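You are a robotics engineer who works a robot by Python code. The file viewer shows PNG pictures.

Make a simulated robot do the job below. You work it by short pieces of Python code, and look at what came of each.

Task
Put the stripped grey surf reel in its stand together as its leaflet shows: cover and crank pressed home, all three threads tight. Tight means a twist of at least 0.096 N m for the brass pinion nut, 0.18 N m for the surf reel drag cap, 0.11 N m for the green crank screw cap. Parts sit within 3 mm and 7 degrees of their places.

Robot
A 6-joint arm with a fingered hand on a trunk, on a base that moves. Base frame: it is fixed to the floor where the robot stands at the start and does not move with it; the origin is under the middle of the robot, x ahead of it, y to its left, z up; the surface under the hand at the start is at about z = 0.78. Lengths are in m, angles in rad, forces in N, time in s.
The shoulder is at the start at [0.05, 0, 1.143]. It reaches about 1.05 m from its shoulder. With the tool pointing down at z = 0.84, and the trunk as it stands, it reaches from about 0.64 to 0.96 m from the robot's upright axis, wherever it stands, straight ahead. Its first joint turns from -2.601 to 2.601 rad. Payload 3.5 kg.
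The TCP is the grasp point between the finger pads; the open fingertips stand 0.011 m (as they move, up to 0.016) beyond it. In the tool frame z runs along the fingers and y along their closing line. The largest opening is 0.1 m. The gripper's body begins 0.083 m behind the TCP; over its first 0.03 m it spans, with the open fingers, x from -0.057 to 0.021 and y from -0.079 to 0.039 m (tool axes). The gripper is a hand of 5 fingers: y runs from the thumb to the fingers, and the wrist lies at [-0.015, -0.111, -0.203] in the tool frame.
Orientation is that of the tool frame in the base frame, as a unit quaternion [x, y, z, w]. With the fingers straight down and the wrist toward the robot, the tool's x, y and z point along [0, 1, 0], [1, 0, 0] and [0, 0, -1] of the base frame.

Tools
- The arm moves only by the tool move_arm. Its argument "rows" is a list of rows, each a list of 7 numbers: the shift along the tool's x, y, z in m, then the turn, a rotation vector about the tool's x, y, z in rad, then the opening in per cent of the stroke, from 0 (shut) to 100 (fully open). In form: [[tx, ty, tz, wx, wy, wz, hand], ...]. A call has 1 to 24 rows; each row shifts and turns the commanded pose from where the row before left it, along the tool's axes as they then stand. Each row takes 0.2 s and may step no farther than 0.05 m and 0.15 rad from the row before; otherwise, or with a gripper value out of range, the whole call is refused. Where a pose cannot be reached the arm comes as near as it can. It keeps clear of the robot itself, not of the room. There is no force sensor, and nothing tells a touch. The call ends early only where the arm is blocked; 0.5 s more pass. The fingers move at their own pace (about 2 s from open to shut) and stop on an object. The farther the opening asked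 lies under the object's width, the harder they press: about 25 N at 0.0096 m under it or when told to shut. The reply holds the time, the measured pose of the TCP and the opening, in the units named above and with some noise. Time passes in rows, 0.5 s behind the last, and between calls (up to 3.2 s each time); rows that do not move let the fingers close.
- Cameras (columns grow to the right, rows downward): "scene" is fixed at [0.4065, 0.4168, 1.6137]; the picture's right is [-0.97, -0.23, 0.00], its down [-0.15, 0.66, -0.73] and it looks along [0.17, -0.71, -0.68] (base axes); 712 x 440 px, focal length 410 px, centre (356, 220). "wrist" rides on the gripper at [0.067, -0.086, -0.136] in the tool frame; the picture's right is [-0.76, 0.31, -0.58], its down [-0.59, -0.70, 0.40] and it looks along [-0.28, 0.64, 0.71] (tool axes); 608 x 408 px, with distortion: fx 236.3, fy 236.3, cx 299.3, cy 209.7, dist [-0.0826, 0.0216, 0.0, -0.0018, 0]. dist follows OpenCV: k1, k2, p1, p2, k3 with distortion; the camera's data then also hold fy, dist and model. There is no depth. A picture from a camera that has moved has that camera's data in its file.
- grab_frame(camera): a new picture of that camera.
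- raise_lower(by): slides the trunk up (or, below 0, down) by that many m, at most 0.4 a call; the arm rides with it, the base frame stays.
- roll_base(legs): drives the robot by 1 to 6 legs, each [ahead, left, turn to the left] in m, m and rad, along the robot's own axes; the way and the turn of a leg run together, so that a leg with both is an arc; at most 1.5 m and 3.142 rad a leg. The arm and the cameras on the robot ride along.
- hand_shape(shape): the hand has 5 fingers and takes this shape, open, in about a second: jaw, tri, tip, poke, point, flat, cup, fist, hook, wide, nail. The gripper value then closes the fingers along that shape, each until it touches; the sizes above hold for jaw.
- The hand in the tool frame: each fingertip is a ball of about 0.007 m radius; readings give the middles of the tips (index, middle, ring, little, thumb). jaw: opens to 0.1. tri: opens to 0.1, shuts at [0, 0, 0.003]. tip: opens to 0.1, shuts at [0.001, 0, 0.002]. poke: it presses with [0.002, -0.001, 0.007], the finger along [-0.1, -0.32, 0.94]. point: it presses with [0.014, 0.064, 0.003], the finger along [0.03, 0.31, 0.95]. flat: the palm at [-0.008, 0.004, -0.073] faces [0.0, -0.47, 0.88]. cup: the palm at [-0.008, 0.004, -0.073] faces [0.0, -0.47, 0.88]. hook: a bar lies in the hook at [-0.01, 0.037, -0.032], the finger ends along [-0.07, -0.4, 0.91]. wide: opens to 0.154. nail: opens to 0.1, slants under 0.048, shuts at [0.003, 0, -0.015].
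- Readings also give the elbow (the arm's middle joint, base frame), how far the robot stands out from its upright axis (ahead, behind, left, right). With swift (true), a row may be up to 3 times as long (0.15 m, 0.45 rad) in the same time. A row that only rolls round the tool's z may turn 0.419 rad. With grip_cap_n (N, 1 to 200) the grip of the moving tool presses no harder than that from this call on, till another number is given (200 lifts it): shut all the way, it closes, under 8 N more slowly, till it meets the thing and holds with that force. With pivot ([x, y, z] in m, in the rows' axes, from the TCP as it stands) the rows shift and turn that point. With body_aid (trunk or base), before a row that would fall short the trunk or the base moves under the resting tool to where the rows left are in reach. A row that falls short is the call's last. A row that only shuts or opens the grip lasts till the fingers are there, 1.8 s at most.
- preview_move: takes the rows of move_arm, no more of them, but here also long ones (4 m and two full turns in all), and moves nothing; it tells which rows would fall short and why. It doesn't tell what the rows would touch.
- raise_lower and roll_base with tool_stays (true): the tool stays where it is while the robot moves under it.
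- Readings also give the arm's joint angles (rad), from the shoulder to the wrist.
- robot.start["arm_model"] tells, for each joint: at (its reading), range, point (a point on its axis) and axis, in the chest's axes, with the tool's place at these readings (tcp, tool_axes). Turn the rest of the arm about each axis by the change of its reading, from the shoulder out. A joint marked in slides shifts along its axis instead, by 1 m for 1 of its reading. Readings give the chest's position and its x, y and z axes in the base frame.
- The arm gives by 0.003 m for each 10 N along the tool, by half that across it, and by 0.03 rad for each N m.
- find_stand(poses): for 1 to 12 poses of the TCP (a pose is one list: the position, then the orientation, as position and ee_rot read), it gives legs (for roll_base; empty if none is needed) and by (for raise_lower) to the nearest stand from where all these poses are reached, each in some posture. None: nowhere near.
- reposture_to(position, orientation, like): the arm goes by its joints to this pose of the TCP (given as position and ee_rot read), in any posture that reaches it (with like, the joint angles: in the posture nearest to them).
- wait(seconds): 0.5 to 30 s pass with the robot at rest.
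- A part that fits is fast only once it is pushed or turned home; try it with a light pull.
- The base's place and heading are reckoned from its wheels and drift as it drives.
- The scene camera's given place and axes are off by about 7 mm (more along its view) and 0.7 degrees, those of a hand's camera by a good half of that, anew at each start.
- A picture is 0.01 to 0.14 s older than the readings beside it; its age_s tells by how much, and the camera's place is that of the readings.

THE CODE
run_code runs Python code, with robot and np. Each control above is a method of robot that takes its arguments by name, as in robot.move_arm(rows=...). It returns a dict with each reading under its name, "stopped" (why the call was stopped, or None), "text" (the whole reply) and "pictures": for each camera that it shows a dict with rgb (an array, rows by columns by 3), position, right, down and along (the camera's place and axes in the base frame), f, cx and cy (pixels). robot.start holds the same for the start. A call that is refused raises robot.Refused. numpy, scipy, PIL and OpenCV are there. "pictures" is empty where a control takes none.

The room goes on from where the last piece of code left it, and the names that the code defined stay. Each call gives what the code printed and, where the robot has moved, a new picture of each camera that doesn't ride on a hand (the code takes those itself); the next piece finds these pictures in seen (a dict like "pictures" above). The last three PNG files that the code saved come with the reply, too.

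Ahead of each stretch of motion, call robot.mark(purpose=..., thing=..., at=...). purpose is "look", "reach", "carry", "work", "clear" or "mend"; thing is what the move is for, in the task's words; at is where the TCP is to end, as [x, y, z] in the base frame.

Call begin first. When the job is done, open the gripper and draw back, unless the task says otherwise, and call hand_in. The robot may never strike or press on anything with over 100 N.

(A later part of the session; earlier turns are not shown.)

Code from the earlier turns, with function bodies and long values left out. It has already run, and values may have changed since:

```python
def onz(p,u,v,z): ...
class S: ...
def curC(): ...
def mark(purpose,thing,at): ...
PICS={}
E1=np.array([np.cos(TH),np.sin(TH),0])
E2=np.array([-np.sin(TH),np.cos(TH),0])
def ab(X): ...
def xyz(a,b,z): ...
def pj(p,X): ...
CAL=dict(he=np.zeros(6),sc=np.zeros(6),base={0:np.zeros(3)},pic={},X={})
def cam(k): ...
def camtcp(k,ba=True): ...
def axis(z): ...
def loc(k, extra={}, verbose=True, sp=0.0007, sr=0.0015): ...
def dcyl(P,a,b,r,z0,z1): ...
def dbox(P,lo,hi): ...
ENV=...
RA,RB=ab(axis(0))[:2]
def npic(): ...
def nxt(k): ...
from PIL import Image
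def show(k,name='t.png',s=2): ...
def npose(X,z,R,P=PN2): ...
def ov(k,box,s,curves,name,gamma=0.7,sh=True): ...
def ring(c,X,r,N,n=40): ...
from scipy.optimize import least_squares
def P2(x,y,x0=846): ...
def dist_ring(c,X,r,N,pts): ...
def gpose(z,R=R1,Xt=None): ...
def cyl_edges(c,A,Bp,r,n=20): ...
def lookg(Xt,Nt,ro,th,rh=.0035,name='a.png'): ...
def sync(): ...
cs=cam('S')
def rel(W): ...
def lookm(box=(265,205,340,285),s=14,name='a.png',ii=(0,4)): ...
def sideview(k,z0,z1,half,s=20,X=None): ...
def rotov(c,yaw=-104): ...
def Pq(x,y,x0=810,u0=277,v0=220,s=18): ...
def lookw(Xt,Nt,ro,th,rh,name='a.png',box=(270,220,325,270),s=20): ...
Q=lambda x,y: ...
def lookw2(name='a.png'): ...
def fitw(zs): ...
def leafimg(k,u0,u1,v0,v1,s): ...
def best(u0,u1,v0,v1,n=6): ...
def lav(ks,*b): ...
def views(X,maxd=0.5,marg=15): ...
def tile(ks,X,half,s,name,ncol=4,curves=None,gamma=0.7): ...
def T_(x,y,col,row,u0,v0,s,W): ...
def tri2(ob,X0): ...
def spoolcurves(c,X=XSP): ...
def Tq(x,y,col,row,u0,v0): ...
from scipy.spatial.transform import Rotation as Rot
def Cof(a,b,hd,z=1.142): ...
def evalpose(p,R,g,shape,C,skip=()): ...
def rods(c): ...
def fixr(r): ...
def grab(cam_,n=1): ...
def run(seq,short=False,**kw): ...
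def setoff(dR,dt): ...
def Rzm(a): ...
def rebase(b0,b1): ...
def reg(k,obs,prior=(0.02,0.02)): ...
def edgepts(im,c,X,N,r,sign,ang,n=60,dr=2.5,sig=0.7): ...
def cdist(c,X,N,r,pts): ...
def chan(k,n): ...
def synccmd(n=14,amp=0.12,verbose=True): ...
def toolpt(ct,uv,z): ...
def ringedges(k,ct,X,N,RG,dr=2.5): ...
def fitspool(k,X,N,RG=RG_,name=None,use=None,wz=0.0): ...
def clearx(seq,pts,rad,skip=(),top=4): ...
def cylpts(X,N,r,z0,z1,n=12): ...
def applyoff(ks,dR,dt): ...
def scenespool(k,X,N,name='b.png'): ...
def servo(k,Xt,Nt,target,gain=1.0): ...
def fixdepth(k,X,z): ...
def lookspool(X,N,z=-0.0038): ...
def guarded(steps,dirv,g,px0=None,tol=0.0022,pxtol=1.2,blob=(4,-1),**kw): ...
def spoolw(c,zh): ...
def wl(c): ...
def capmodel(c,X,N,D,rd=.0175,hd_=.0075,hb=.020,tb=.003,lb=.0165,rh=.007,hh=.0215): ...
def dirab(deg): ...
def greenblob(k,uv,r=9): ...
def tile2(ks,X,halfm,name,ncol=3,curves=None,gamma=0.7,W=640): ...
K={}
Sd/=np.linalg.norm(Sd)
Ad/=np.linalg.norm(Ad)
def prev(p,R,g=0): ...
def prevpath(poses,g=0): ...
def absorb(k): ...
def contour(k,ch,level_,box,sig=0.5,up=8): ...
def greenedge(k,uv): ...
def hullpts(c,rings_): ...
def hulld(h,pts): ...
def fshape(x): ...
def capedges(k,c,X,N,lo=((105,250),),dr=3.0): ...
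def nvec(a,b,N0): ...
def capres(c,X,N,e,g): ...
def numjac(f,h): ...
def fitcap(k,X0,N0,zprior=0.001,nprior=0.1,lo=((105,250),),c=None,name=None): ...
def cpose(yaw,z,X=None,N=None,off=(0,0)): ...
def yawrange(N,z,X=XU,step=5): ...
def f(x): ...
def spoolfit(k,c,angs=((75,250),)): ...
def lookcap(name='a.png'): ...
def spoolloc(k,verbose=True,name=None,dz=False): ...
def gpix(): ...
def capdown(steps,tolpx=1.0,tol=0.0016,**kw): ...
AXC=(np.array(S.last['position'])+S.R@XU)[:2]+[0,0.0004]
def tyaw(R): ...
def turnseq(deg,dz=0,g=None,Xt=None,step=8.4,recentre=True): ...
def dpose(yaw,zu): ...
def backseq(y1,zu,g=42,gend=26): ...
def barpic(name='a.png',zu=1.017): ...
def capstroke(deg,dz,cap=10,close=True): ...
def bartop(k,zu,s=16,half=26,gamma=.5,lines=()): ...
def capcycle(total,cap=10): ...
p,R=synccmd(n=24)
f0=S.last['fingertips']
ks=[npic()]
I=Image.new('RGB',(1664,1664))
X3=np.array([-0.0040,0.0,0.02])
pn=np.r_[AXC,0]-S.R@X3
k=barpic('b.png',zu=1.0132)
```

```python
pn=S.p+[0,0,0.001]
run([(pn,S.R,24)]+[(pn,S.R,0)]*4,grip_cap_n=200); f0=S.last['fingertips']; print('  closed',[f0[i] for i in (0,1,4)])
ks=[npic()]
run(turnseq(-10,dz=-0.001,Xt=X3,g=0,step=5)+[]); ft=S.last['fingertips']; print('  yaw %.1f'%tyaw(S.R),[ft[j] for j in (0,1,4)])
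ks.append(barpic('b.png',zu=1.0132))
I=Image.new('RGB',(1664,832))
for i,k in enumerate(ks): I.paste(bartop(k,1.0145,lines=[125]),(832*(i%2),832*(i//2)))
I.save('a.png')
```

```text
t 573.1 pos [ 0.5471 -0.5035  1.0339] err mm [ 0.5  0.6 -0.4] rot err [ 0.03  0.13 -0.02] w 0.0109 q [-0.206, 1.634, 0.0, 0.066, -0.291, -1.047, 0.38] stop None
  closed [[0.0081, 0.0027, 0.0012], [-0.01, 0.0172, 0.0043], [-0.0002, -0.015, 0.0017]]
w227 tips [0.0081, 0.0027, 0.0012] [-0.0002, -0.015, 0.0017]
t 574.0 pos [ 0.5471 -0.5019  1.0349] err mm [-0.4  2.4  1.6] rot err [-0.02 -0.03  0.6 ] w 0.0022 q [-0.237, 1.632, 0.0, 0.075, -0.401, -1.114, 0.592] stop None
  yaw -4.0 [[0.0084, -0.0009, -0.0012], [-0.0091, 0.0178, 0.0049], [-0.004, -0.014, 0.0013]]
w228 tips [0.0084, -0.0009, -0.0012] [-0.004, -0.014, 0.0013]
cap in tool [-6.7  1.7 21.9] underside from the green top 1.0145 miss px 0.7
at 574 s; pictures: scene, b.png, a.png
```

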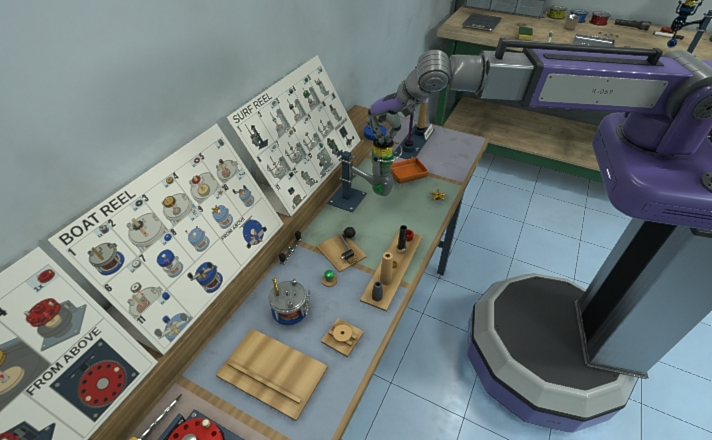

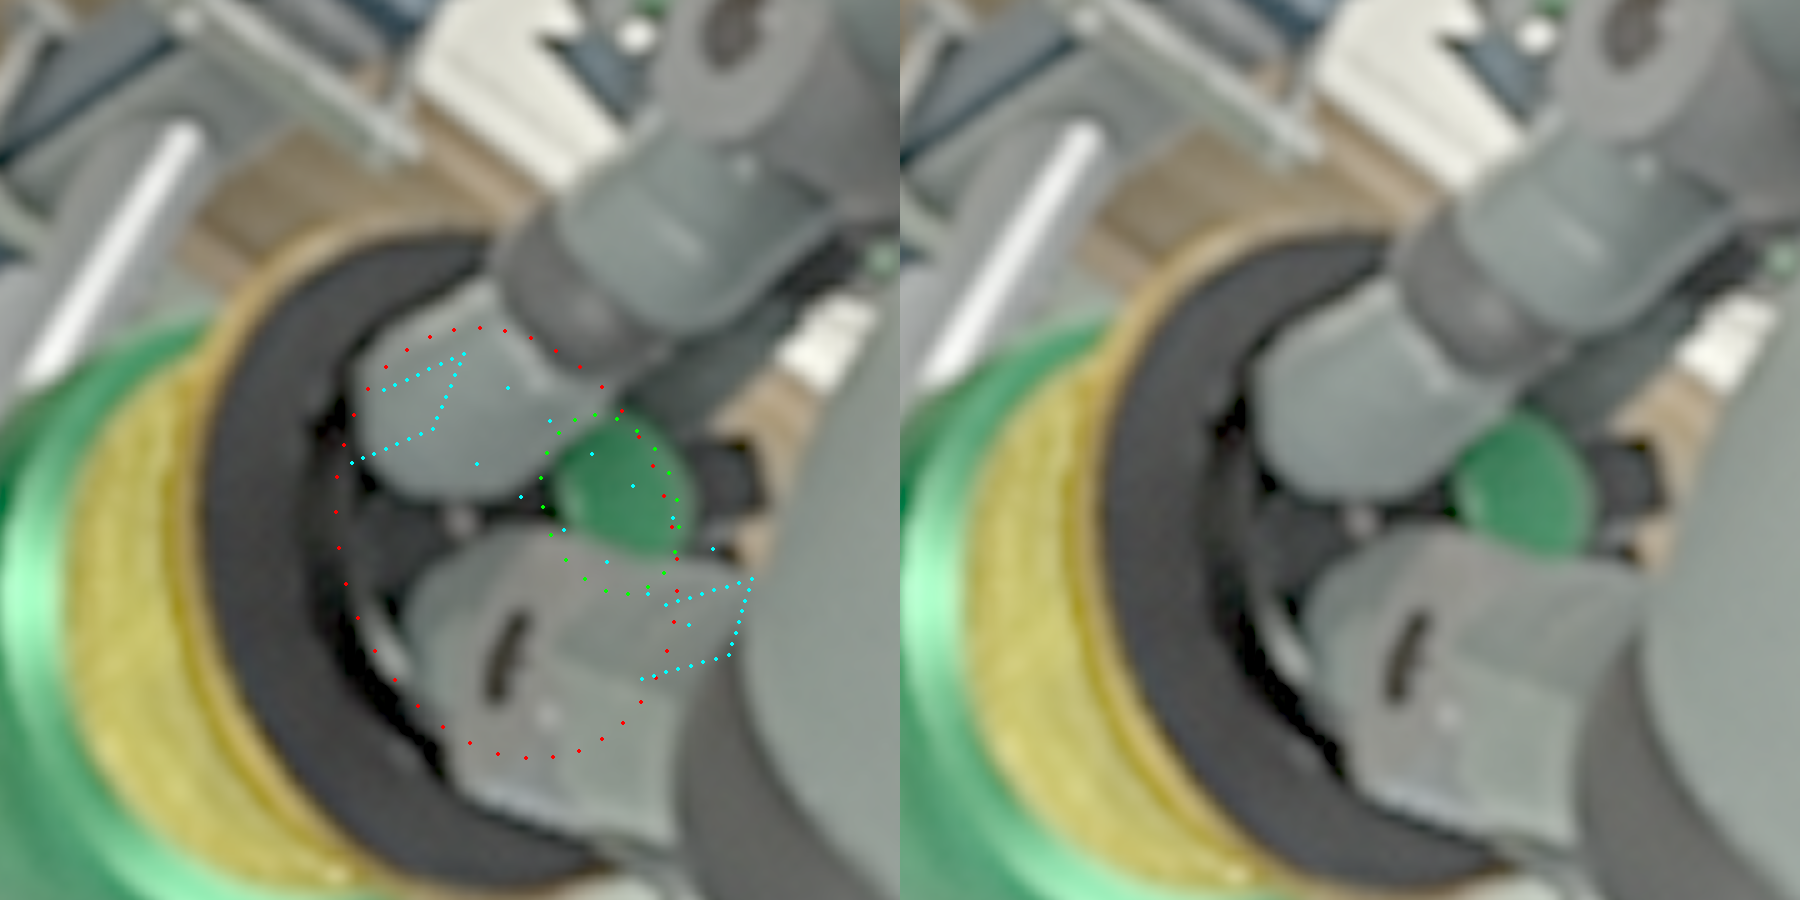

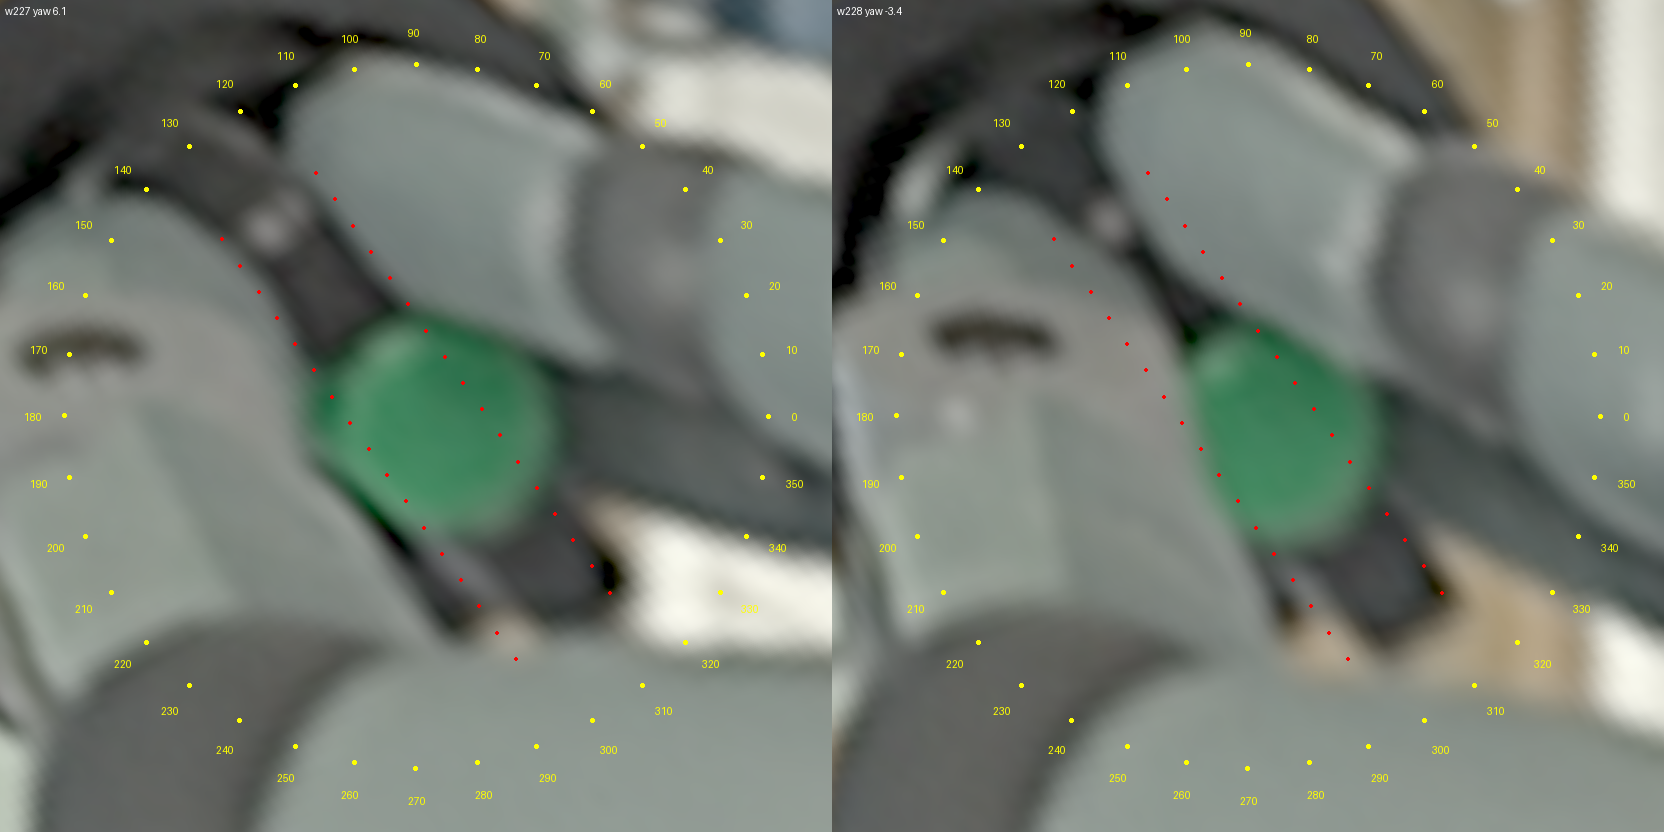

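```python
run([(S.p,S.R,7)]*6); ft=S.last['fingertips']; print('  ',[ft[j] for j in (0,1,4)])
ks=[barpic('b.png',zu=1.0132)]
bartop(ks[0],1.0145,lines=[121]).save('a.png')
```

```text
t 576.2 pos [ 0.546  -0.5038  1.0353] err mm [-1.5  0.5  2. ] rot err [-0.05 -0.21  0.03] w 0.0081 q [-0.239, 1.632, 0.0, 0.073, -0.41, -1.115, 0.6] stop None
   [[0.0079, 0.0015, 0.0], [-0.0084, 0.0182, 0.0039], [-0.0029, -0.0146, 0.0028]]
w229 tips [0.0079, 0.0015, 0.0] [-0.0029, -0.0146, 0.0028]
cap in tool [-5.1  1.8 21.7] underside from the green top 1.0140 miss px 0.5
at 576 s; pictures: scene, b.png, a.png
```

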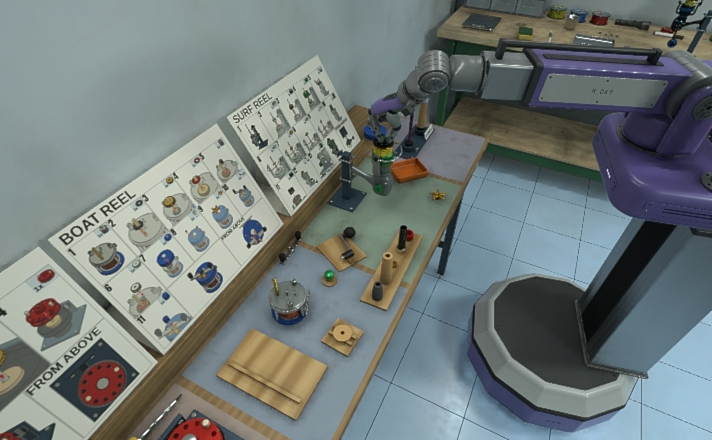

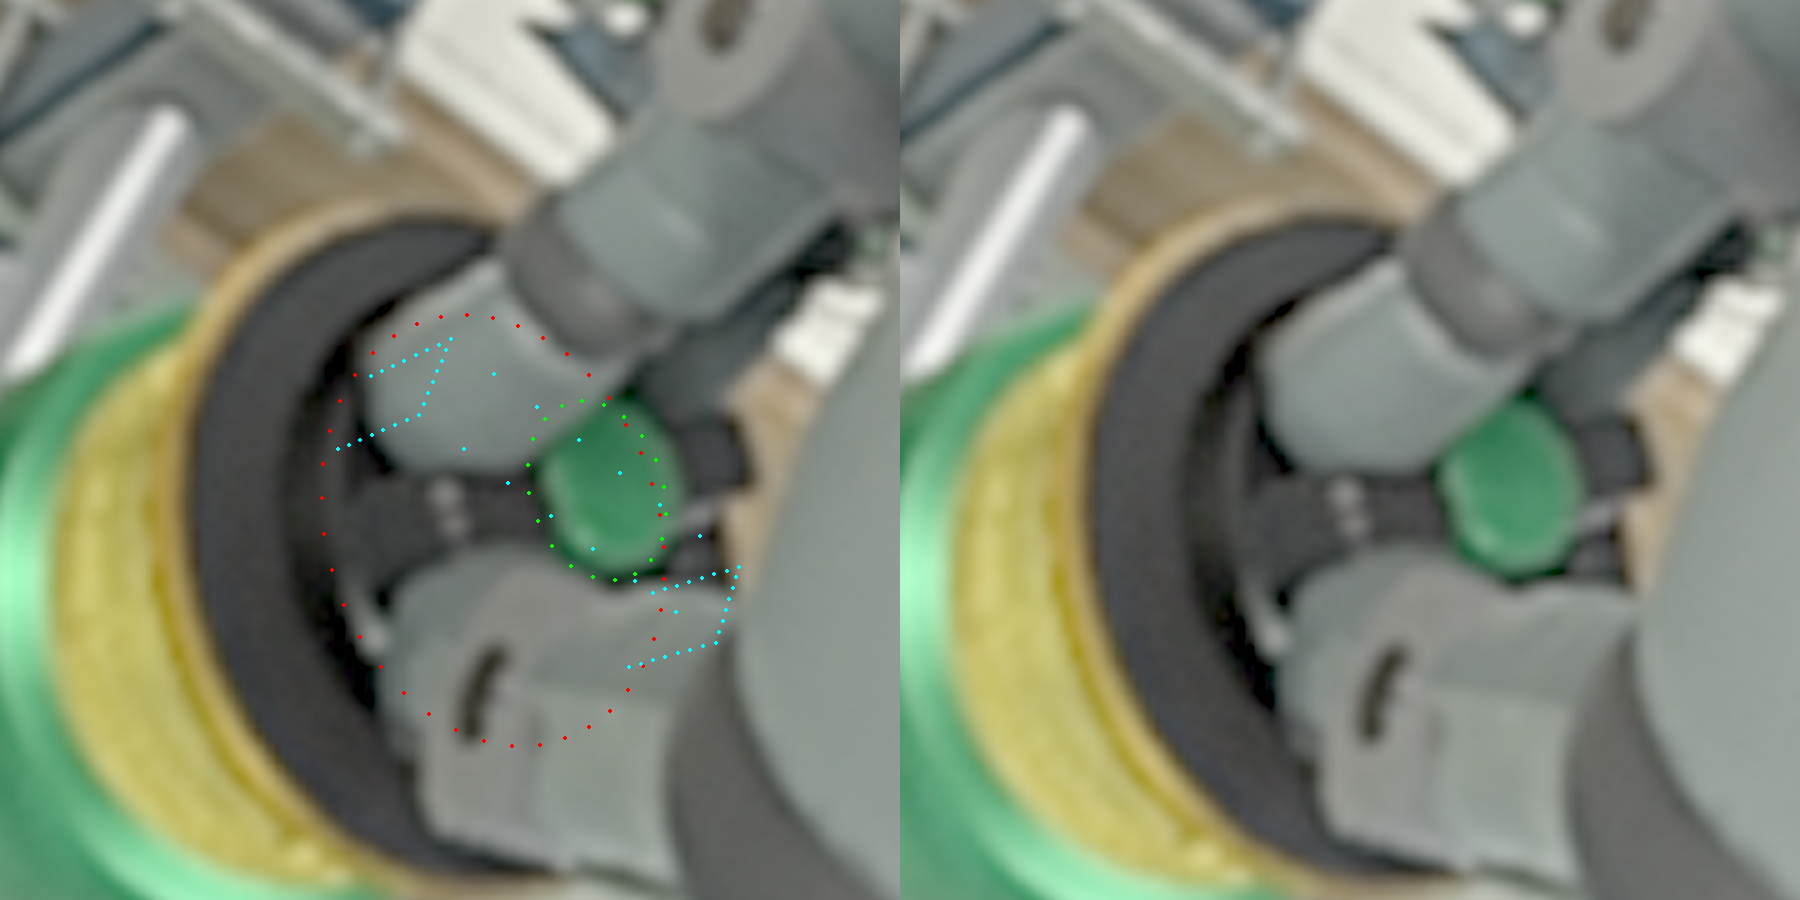

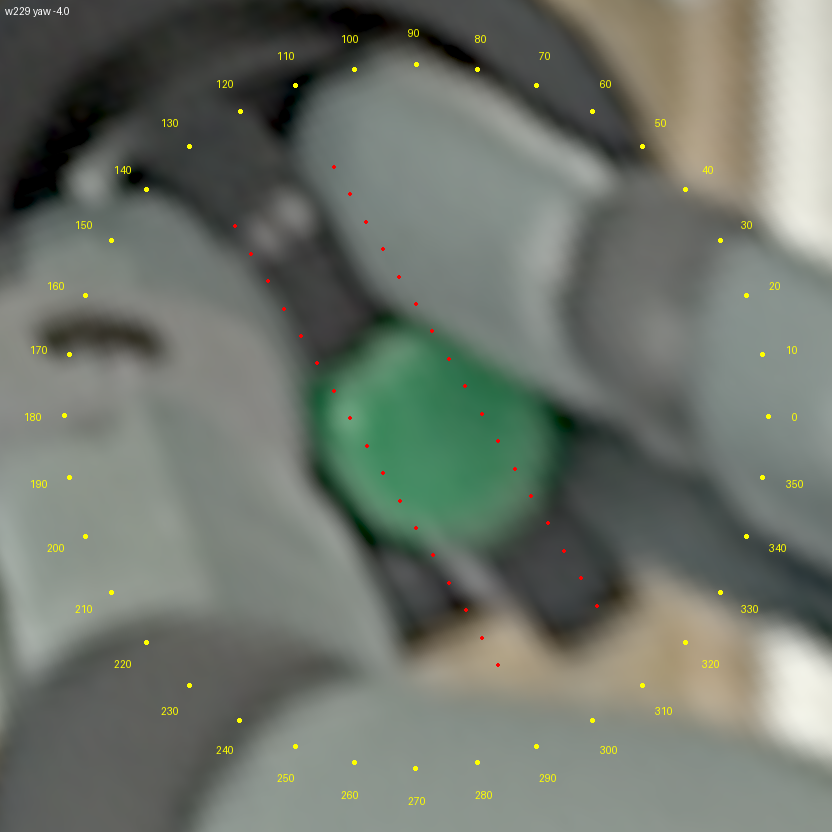

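```python
def truepose(k):
    loc(k,sp=.004,sr=.006,verbose=False); return camtcp(k)
P={k:truepose(k) for k in ['w220','w223','w224','w225','w226','w227','w228','w229']}
for k,(tp,Rt) in P.items():
    print(k,np.round(tp,4),'yaw %.2f'%tyaw(Rt),'axis in tool',np.round(Rt.T@(axis(1.03)-tp)*1e3,1))
a,b=P['w228'],P['w229']
print('spring back',np.round(b[1].T@(a[0]-b[0])*1e3,2),np.round(np.degrees(Rot.from_matrix(b[1].T@a[1]).as_rotvec()),2))
```

```text
w220 [ 0.5471 -0.5081  1.0366] yaw 2.52 axis in tool [-2.5 -0.4  6.8]
w223 [ 0.5456 -0.5106  1.0336] yaw 35.86 axis in tool [-0.3  0.4  3.6]
w224 [ 0.5457 -0.5093  1.0332] yaw 20.96 axis in tool [-1.5  0.2  3.3]
w225 [ 0.5468 -0.5068  1.0328] yaw 6.43 axis in tool [-4.  -0.1  3. ]
w226 [ 0.5457 -0.5049  1.0335] yaw 5.93 axis in tool [-5.6  1.3  3.9]
w227 [ 0.5454 -0.5044  1.034 ] yaw 5.95 axis in tool [-6.   1.6  4.4]
w228 [ 0.5463 -0.5028  1.0342] yaw -3.41 axis in tool [-7.5  2.2  4.7]
w229 [ 0.5459 -0.5046  1.0337] yaw -3.92 axis in tool [-5.7  2.1  4.1]
spring back [ 1.82 -0.13 -0.68] [ 0.02  0.14 -0.51]
at 576 s; pictures: none, as the robot has not moved
```

```python
print(Sd,Ad)
Xc=(K['out']+K['elb'])/2
print(views(Xc,0.45)[:40])
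print(views(xyz(0.6481,-0.3966,0.884),0.35)[:40])
```

```text
[ 0.6628  0.7483 -0.0265] [ 0.7485 -0.6632 -0.0052]
[('w125', np.float64(0.32), 37, 245), ('w126', np.float64(0.32), 37, 245), ('w127', np.float64(0.32), 33, 246), ('w124', np.float64(0.327), 60, 215), ('w139', np.float64(0.329), 41, 257), ('w114', np.float64(0.33), 42, 260), ('w138', np.float64(0.337), 65, 229), ('w140', np.float64(0.341), 79, 212), ('w76', np.float64(0.342), 81, 212), ('w78', np.float64(0.342), 81, 214), ('w80', np.float64(0.342), 80, 212), ('w86', np.float64(0.342), 80, 212), ('w113', np.float64(0.342), 80, 210), ('w123', np.float64(0.342), 101, 183), ('w132', np.float64(0.342), 111, 183), ('w83', np.float64(0.343), 80, 212), ('w118', np.float64(0.343), 80, 209), ('w121', np.float64(0.343), 100, 184), ('w122', np.float64(0.343), 100, 183), ('w72', np.float64(0.344), 83, 210), ('w89', np.float64(0.344), 85, 207), ('w115', np.float64(0.344), 85, 206), ('w129', np.float64(0.344), 109, 179), ('w91', np.float64(0.345), 89, 206), ('w93', np.float64(0.345), 91, 203), ('w99', np.float64(0.345), 89, 204), ('w117', np.float64(0.345), 88, 204), ('w128', np.float64(0.345), 107, 178), ('w130', np.float64(0.345), 108, 179), ('w131', np.float64(0.345), 108, 179), ('w92', np.float64(0.346), 90, 204), ('w95', np.float64(0.346), 91, 203), ('w101', np.float64(0.346), 89, 202), ('w133', np.float64(0.346), 108, 179), ('w98', np.float64(0.347), 92, 201), ('w142', np.float64(0.347), 97, 201), ('w73', np.float64(0.349), 99, 198), ('w107', np.float64(0.349), 99, 197), ('w110', np.float64(0.349), 92, 205), ('w64', np.float64(0.35), 100, 197)]
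[('w27', np.float64(0.228), 310, 299), ('w26', np.float64(0.229), 311, 299), ('w28', np.float64(0.231), 310, 300), ('w19', np.float64(0.234), 308, 298), ('w20', np.float64(0.235), 307, 298), ('w68', np.float64(0.24), 251, 310), ('w69', np.float64(0.24), 251, 310), ('w70', np.float64(0.24), 252, 309), ('w25', np.float64(0.241), 307, 302), ('w74', np.float64(0.241), 252, 311), ('w103', np.float64(0.242), 280, 350), ('w102', np.float64(0.243), 281, 342), ('w104', np.float64(0.243), 285, 351), ('w105', np.float64(0.245), 291, 348), ('w135', np.float64(0.245), 255, 311), ('w11', np.float64(0.247), 300, 285), ('w12', np.float64(0.247), 300, 285), ('w67', np.float64(0.247), 264, 309), ('w106', np.float64(0.248), 297, 341), ('w144', np.float64(0.248), 261, 310), ('w147', np.float64(0.248), 262, 311), ('w87', np.float64(0.249), 270, 307), ('w94', np.float64(0.249), 269, 306), ('w96', np.float64(0.249), 269, 305), ('w149', np.float64(0.249), 266, 308), ('w150', np.float64(0.249), 266, 310), ('w75', np.float64(0.25), 270, 306), ('w77', np.float64(0.25), 270, 308), ('w79', np.float64(0.25), 269, 306), ('w81', np.float64(0.25), 268, 306), ('w84', np.float64(0.25), 268, 306), ('w90', np.float64(0.25), 269, 306), ('w108', np.float64(0.25), 270, 307), ('w145', np.float64(0.25), 266, 308), ('w148', np.float64(0.25), 265, 309), ('w82', np.float64(0.251), 267, 306), ('w100', np.float64(0.251), 273, 304), ('w116', np.float64(0.251), 271, 306), ('w137', np.float64(0.251), 270, 306), ('w134', np.float64(0.252), 266, 300)]
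at 576 s; pictures: none, as the robot has not moved
```

```python
XBR=xyz(0.6481,-0.3966,0.884)
def setloc(k):
    "locate picture k by the spool (translation only) and store that as its pose"
    CAL['pic'].pop(k,None); tp0,_=camtcp(k,False); tp,Rt=spoolloc(k,verbose=False); CAL['pic'][k]=np.r_[tp-tp0,0,0,0]
ks=['w196','w206','w209','w212','w215','w218']
for k in ks: setloc(k)
f_=tile2(ks,XBR,0.03,'a.png',curves=lambda c:[ring(c,XBR,.0075,E2,24),pj(c,XBR[None]+np.outer(np.linspace(0,.012,4),E2))],gamma=.7)
f2=tile2(['w195','w196','w206','w209','w125','w219'],Xc+0.01*Sd*0,0.065,'b.png',gamma=.6)
```

```text
at 576 s; pictures: a.png, b.png
```

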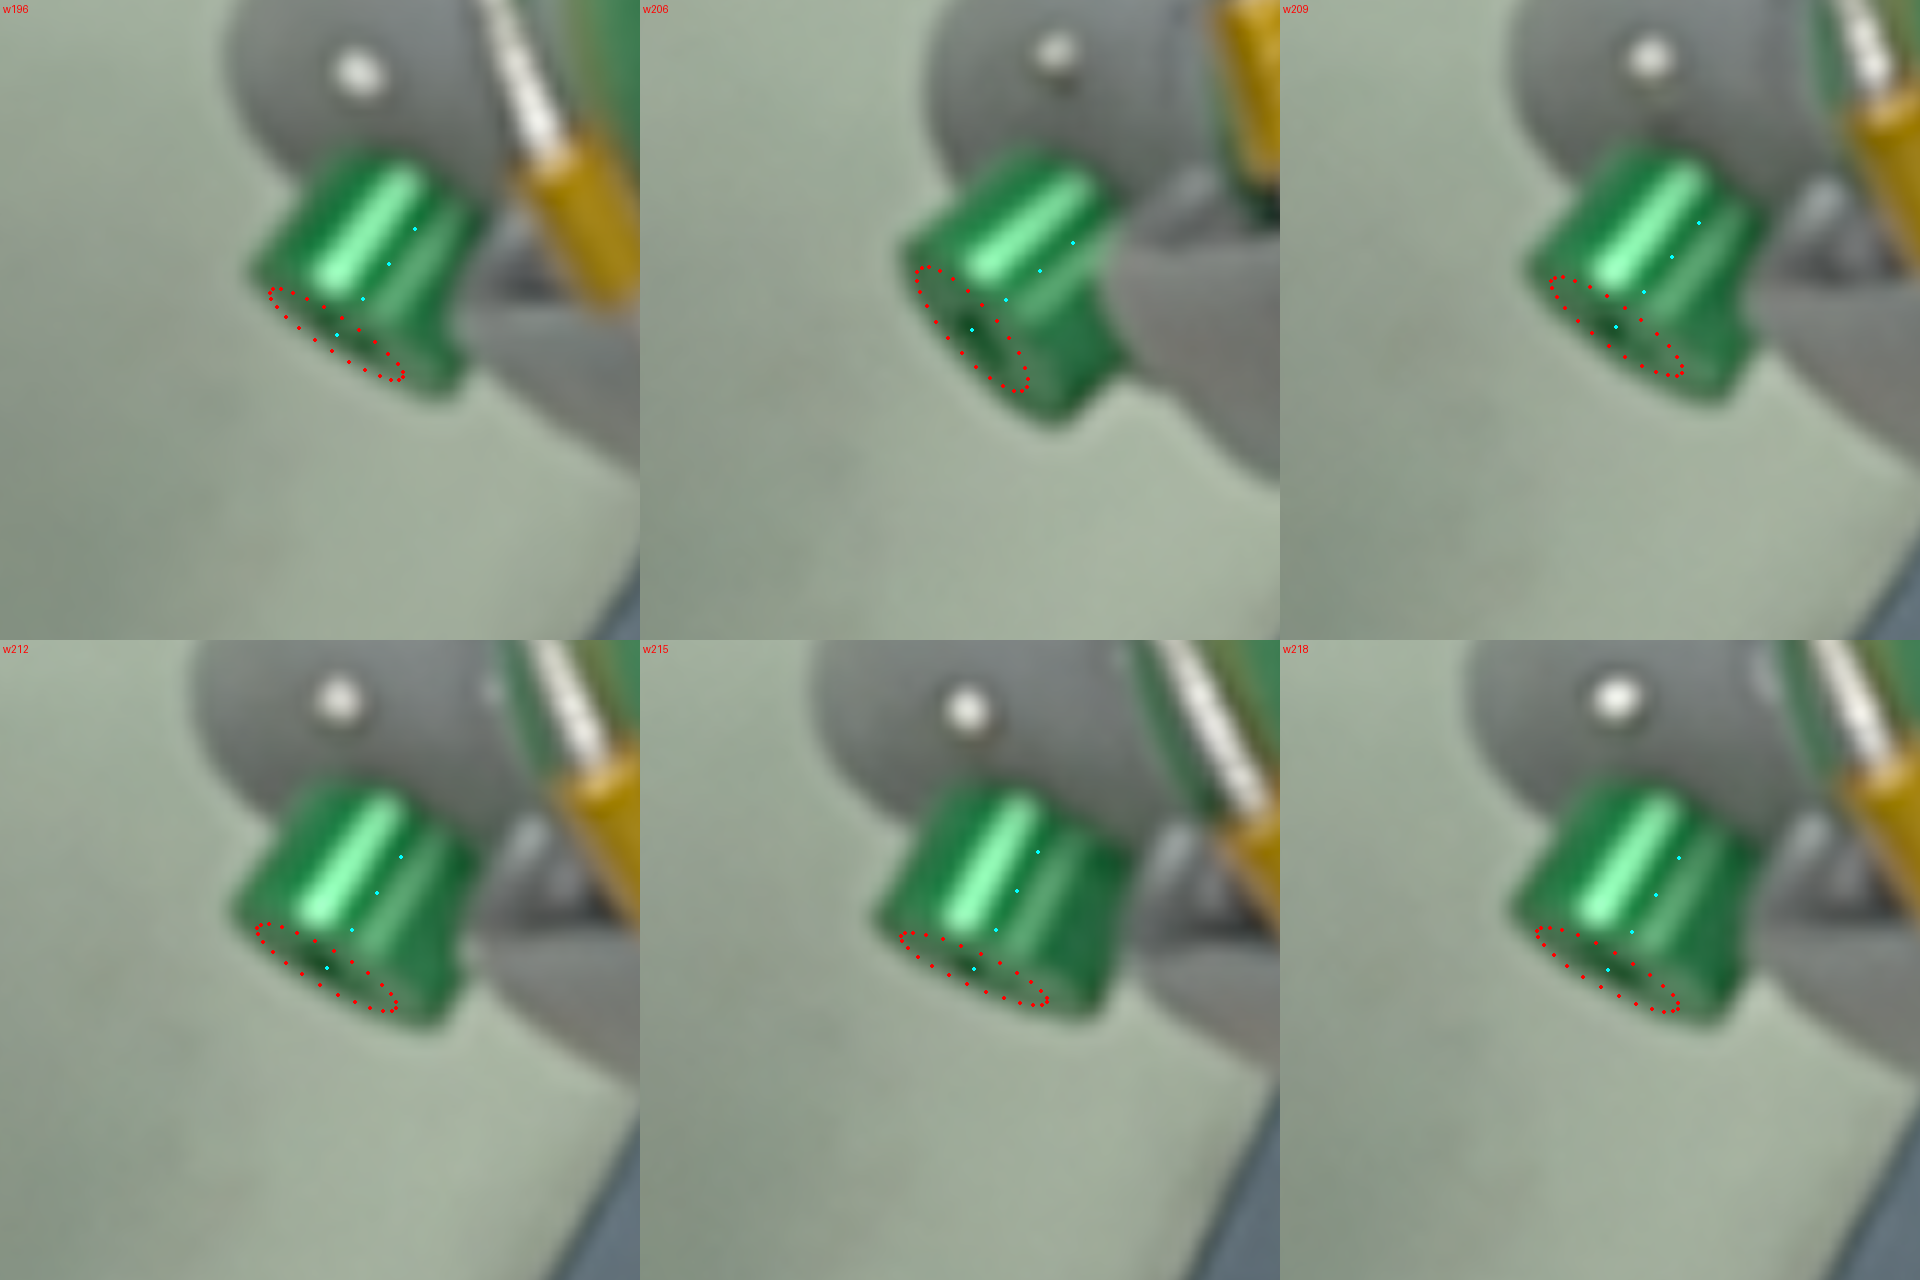

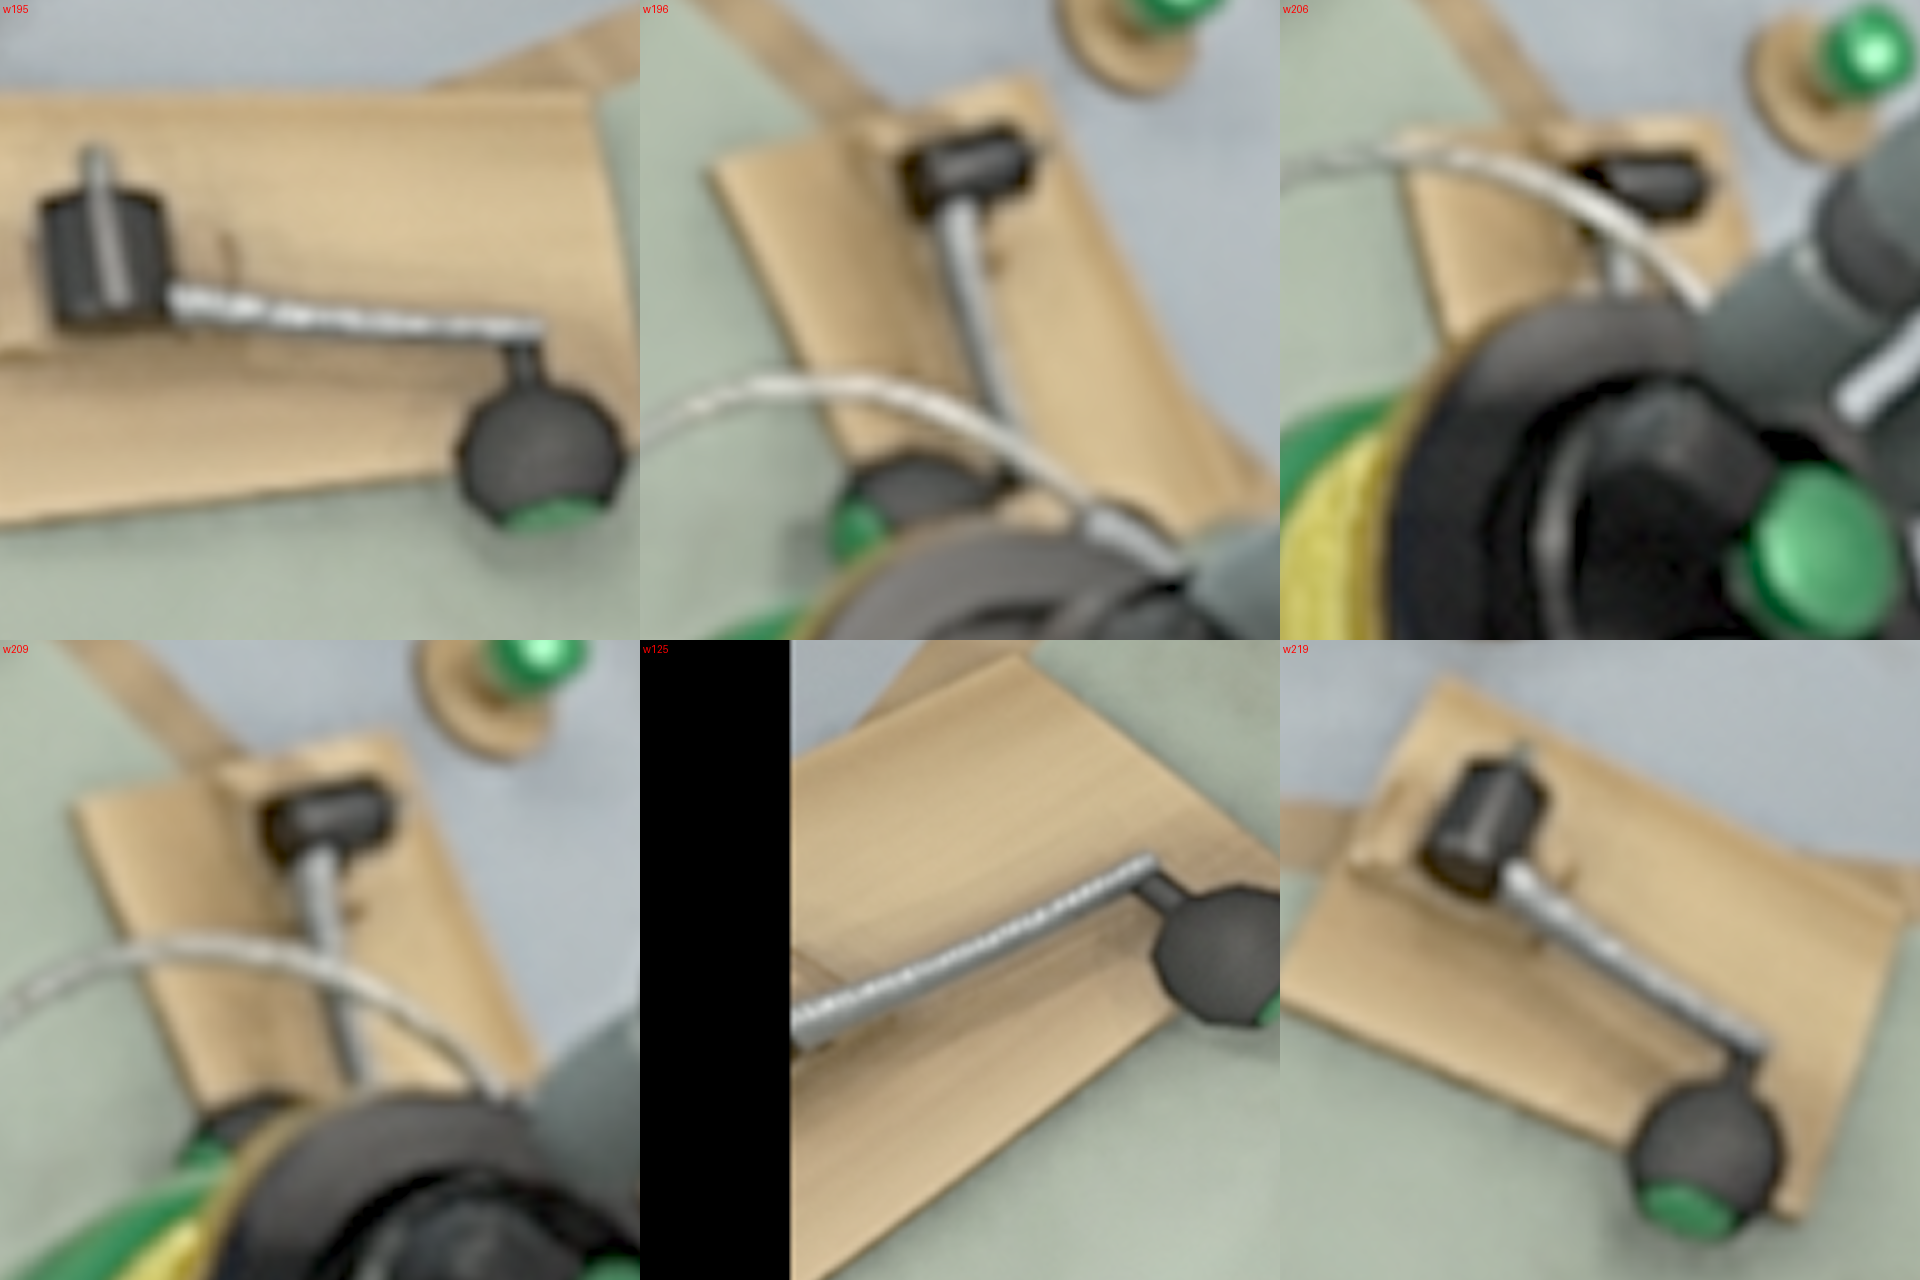

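```python
ENV['cap']=lambda A: dcyl(A,RA,RB,.018,1.0,1.035)
ENV['body']=lambda P:np.minimum(dcyl(P,RA-.006,RB,.032,.84,.905)*0+dbox(P,(RA-.042,RB-.020,.84),(RA+.026,RB+.020,.915)),dcyl(P,RA,RB,.023,.84,.927))
ENV['boss']=lambda P: np.maximum(np.hypot(P[:,0]-.6485,P[:,2]-.884)-.0105,np.abs(P[:,1]-RB)-.033)
def crankR(Sd_,Ad_,lam,phi):
    "tool axes for a pinch across the hub: phi = pitch about the stub (tool z toward the arm), lam = lean about the closing line (tool z toward the stub)"
    Sd_=Sd_/np.linalg.norm(Sd_); Ad_=Ad_-Sd_*(Ad_@Sd_); Ad_/=np.linalg.norm(Ad_); Up=np.cross(Ad_,Sd_)
    ph,la=np.radians(phi),np.radians(lam)
    y=Ad_*np.cos(ph)+Up*np.sin(ph); z0=-Up*np.cos(ph)+Ad_*np.sin(ph); z=z0*np.cos(la)+Sd_*np.sin(la); return np.c_[np.cross(y,z),y,z]
Sd0=dirab(62.5); Ad0=dirab(-27.5); print(Sd0,Ad0,np.cross(Ad0,Sd0))
PT_=np.array([0,-0.0005,0.003]); Cn=curC()
print('pick')
for lam in (15,25,35,45):
    for phi in (-20,-10,0,10,20):
        R=crankR(Sd0,Ad0,lam,phi); p=K['out']+0.015*Sd0-R@PT_
        q,e,cl=evalpose(p,R,26,'tip',Cn); print(lam,phi,'ik %.4f'%e,np.round(q,2),cl)
print('insert')
for lam in (15,25,35,45):
    for pit in (20,0,-20,-40):
        R=crankR(E2,E1,lam,pit); p=XBR-0.012*E2-R@PT_
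        q,e,cl=evalpose(p,R,17.5,'tip',Cn,skip=('boss',)); print(lam,pit,'ik %.4f'%e,np.round(q,2),cl)
```

```text
[0.6626 0.749  0.    ] [ 0.749  -0.6626  0.    ] [-0.  0.  1.]
pick
15 -20 ik 0.0000 [-0.43  1.31  0.    0.22 -0.22 -1.    1.36] [('table', 10, 'index'), ('cork', 50, 'flange'), ('boss', 94, 'palm')]
15 -10 ik 0.0000 [-0.48  1.29  0.    0.2  -0.45 -0.94  1.5 ] [('table', 14, 'index'), ('cork', 30, 'flange'), ('boss', 99, 'palm')]
15 0 ik 0.0000 [-0.53  1.26  0.    0.2  -0.68 -0.92  1.66] [('cork', 9, 'flange'), ('table', 17, 'index'), ('boss', 105, 'palm')]
15 10 ik 0.0000 [-0.58  1.23  0.    0.2  -0.93 -0.93  1.83] [('cork', -12, 'flange'), ('table', 14, 'thumb'), ('boss', 111, 'palm')]
15 20 ik 0.0000 [-0.62  1.19  0.    0.2  -1.16 -0.98  1.98] [('cork', -30, 'flange'), ('table', 10, 'thumb'), ('boss', 117, 'palm')]
25 -20 ik 0.0000 [-0.41  1.28  0.    0.19 -0.19 -0.82  1.44] [('table', 10, 'index'), ('cork', 33, 'flange'), ('bail', 79, 'wrist')]
25 -10 ik 0.0000 [-0.46  1.26  0.    0.18 -0.45 -0.77  1.61] [('cork', 13, 'flange'), ('table', 14, 'index'), ('boss', 89, 'palm')]
25 0 ik 0.0000 [-0.51  1.23  0.    0.17 -0.73 -0.75  1.8 ] [('cork', -6, 'flange'), ('table', 17, 'index'), ('boss', 94, 'palm')]
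25 10 ik 0.0000 [-0.56  1.19  0.    0.17 -1.01 -0.77  2.  ] [('cork', -24, 'flange'), ('table', 14, 'thumb'), ('boss', 99, 'palm')]
25 20 ik 0.0000 [-0.6   1.15  0.    0.18 -1.27 -0.82  2.18] [('cork', -40, 'flange'), ('table', 10, 'thumb'), ('boss', 104, 'palm')]
35 -20 ik 0.0000 [-0.4   1.24  0.    0.17 -0.18 -0.64  1.53] [('table', 10, 'index'), ('cork', 13, 'flange'), ('boss', 70, 'flange')]
35 -10 ik 0.0000 [-0.45  1.21  0.    0.16 -0.49 -0.58  1.74] [('cork', -6, 'flange'), ('table', 14, 'index'), ('boss', 82, 'palm')]
35 0 ik 0.0000 [-0.5   1.18  0.    0.15 -0.84 -0.57  2.  ] [('cork', -24, 'flange'), ('table', 17, 'index'), ('boss', 86, 'palm')]
35 10 ik 0.0000 [-0.54  1.15  0.    0.15 -1.17 -0.61  2.25] [('cork', -38, 'flange'), ('table', 14, 'thumb'), ('boss', 90, 'palm')]
35 20 ik 0.0000 [-0.58  1.1   0.    0.16 -1.46 -0.69  2.44] [('cork', -55, 'flange'), ('table', 10, 'thumb'), ('boss', 94, 'palm')]
45 -20 ik 0.0000 [-0.4   1.19  0.    0.15 -0.19 -0.45  1.64] [('cork', -8, 'flange'), ('table', 10, 'index'), ('boss', 60, 'flange')]
45 -10 ik 0.0000 [-0.44  1.16  0.    0.14 -0.61 -0.4   1.96] [('cork', -25, 'flange'), ('table', 14, 'index'), ('boss', 68, 'flange')]
45 0 ik 0.0000 [-0.48  1.13  0.    0.14 -1.07 -0.41  2.32] [('cork', -42, 'flange'), ('table', 17, 'index'), ('boss', 76, 'flange')]
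45 10 ik 0.0000 [-0.52  1.09  0.    0.14 -1.46 -0.48  2.61] [('cork', -55, 'flange'), ('table', 14, 'thumb'), ('boss', 82, 'palm')]
45 20 ik 0.0000 [-0.55  1.06  0.    0.15 -1.75 -0.59  2.79] [('cork', -58, 'flange'), ('table', 10, 'thumb'), ('boss', 85, 'palm')]
insert
15 20 ik 0.0008 [-0.05  1.2   0.    0.   -0.17 -0.18  0.47] [('armR', 0, 'index'), ('bail', 13, 'palm'), ('body', 16, 'index')]
15 0 ik 0.0000 [-0.01  1.33  0.    0.04  0.09 -0.64  0.28] [('armR', 5, 'palm'), ('bail', 7, 'palm'), ('body', 16, 'index')]
15 -20 ik 0.0000 [ 0.02  1.4   0.    0.1   0.16 -1.06  0.29] [('armR', 4, 'thumb'), ('bail', 11, 'palm'), ('body', 16, 'index')]
15 -40 ik 0.0000 [ 0.04  1.42  0.    0.18  0.22 -1.42  0.32] [('armR', 0, 'thumb'), ('cap', 14, 'camera'), ('body', 15, 'index')]
25 20 ik 0.0000 [ 0.03  1.17  0.    0.    1.04 -0.19 -0.65] [('armR', 7, 'index'), ('body', 16, 'index'), ('disc', 25, 'index')]
25 0 ik 0.0000 [ 0.05  1.3   0.    0.04  0.41 -0.6   0.08] [('armR', 13, 'index'), ('body', 16, 'index'), ('bail', 26, 'palm')]
25 -20 ik 0.0000 [ 0.07  1.37  0.    0.1   0.34 -1.01  0.24] [('armR', 13, 'thumb'), ('body', 16, 'index'), ('bail', 29, 'thumb')]
25 -40 ik 0.0000 [ 0.09  1.4   0.    0.17  0.35 -1.36  0.35] [('armR', 7, 'thumb'), ('body', 15, 'index'), ('disc', 24, 'thumb')]
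35 20 ik 0.0000 [ 0.1   1.13  0.    0.01  1.53 -0.35 -1.06] [('armR', 15, 'index'), ('body', 16, 'index'), ('stem', 28, 'index')]
35 0 ik 0.0000 [ 0.11  1.26  0.    0.04  0.74 -0.6  -0.15] [('body', 16, 'index'), ('armR', 20, 'index'), ('stem', 28, 'index')]
35 -20 ik 0.0000 [ 0.12  1.34  0.    0.09  0.54 -0.97  0.18] [('body', 16, 'index'), ('armR', 21, 'thumb'), ('stem', 29, 'index')]
35 -40 ik 0.0000 [ 0.14  1.37  0.    0.15  0.49 -1.31  0.37] [('armR', 12, 'thumb'), ('body', 15, 'index'), ('disc', 28, 'thumb')]
45 20 ik 0.0000 [ 0.16  1.1   0.    0.03  1.72 -0.54 -1.17] [('body', 16, 'index'), ('armR', 21, 'index'), ('stem', 28, 'index')]
45 0 ik 0.0000 [ 0.16  1.21  0.    0.04  1.05 -0.65 -0.35] [('body', 16, 'index'), ('armR', 27, 'index'), ('stem', 28, 'index')]
45 -20 ik 0.0000 [ 0.17  1.29  0.    0.08  0.74 -0.93  0.11] [('body', 16, 'index'), ('armR', 26, 'thumb'), ('stem', 29, 'index')]
45 -40 ik 0.0000 [ 0.18  1.33  0.    0.14  0.63 -1.25  0.38] [('body', 15, 'index'), ('armR', 18, 'thumb'), ('disc', 31, 'thumb')]
at 576 s; pictures: none, as the robot has not moved
```

```python
PICS['scB']=grab('scene',8)
I1=ov(PICS['scB'],(350,215,430,315),9,[],None,gamma=.7); I2=ov('w196',(135,105,265,230),7.2,[],None,gamma=.7)
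I=Image.new('RGB',(720+936,900)); I.paste(I1,(0,0)); I.paste(I2,(720,0)); I.save('a.png')
```

```text
at 576 s; pictures: a.png
```

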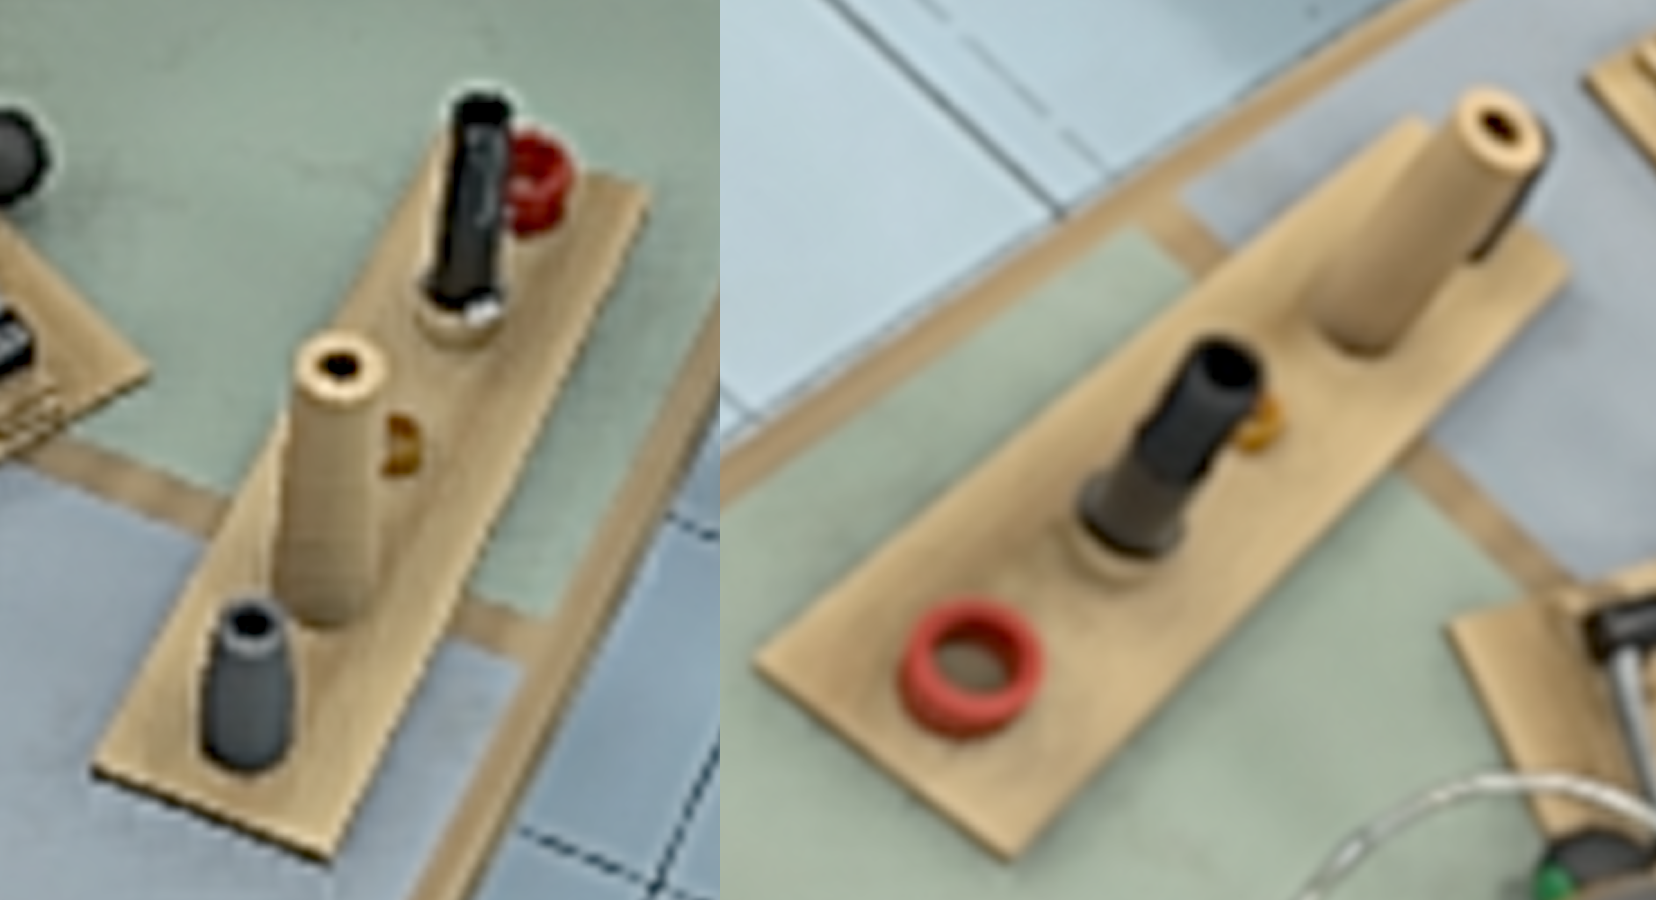

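```python
fs=lambda x,y:(350+(x+.5)/9-.5,215+(y+.5)/9-.5); fw=lambda x,y:(135+(x-720+.5)/7.2-.5,105+(y+.5)/7.2-.5)
def tri3(obs,X0):
    f=lambda x: np.concatenate([pj(c,x)[0]-np.array(uv) for c,uv in obs]); s=least_squares(f,X0,x_scale=1e-3); print(np.round(ab(s.x),4),np.round(s.fun,1)); return s.x
c6=cam('w196')
Xs=tri3([(cs,fs(482,108)),(c6,fw(1228,370))],xyz(.51,-.2,.87))
Xk=tri3([(cs,fs(341,367)),(c6,fw(1497,128))],xyz(.51,-.08,.87))
Xr=tri3([(cs,fs(527,168)),(c6,fw(972,650))],xyz(.51,-.27,.8))
Xb=onz(cs,*fs(247,742),0.785); print(ab(Xb))
a_,k_,r_,b_=ab(Xs),ab(Xk),ab(Xr),ab(Xb)
ENV['cork']=lambda P:np.minimum.reduce([dcyl(P,a_[0],a_[1],.013,.78,a_[2]),dcyl(P,k_[0],k_[1],.015,.78,k_[2]),dcyl(P,r_[0],r_[1],.016,.78,r_[2]),dcyl(P,b_[0],b_[1],.013,.78,.84)])
for lam in (20,25,30,35):
    for phi in (-20,-10,0,10):
        R=crankR(Sd0,Ad0,lam,phi); p=K['out']+0.015*Sd0-R@PT_
        q,e,cl=evalpose(p,R,26,'tip',Cn); print(lam,phi,cl[:2],end=' | ')
    print()
```

```text
[ 0.5298 -0.2311  0.8778] [-0.2 -0.  -0.1 -0.1]
[ 0.525  -0.121   0.8809] [-0.2 -0.  -0.1 -0.1]
[ 0.5294 -0.2844  0.8052] [0.1 0.  0.  0. ]
[ 0.5221 -0.0655  0.785 ]
20 -20 [('table', 10, 'index'), ('cork', 57, 'palm')] | 20 -10 [('table', 14, 'index'), ('cork', 44, 'palm')] | 20 0 [('table', 17, 'index'), ('cork', 30, 'flange')] | 20 10 [('cork', 9, 'flange'), ('table', 14, 'thumb')] | 
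25 -20 [('table', 10, 'index'), ('cork', 47, 'palm')] | 25 -10 [('table', 14, 'index'), ('cork', 34, 'palm')] | 25 0 [('table', 17, 'index'), ('cork', 22, 'palm')] | 25 10 [('cork', 10, 'flange'), ('table', 14, 'thumb')] | 
30 -20 [('table', 10, 'index'), ('cork', 36, 'flange')] | 30 -10 [('table', 14, 'index'), ('cork', 23, 'palm')] | 30 0 [('cork', 11, 'palm'), ('table', 17, 'index')] | 30 10 [('cork', 3, 'palm'), ('table', 14, 'thumb')] | 
35 -20 [('table', 10, 'index'), ('cork', 24, 'flange')] | 35 -10 [('cork', 13, 'flange'), ('table', 14, 'index')] | 35 0 [('cork', 1, 'palm'), ('table', 17, 'index')] | 35 10 [('cork', -5, 'palm'), ('table', 14, 'thumb')] |
at 576 s; pictures: none, as the robot has not moved
```

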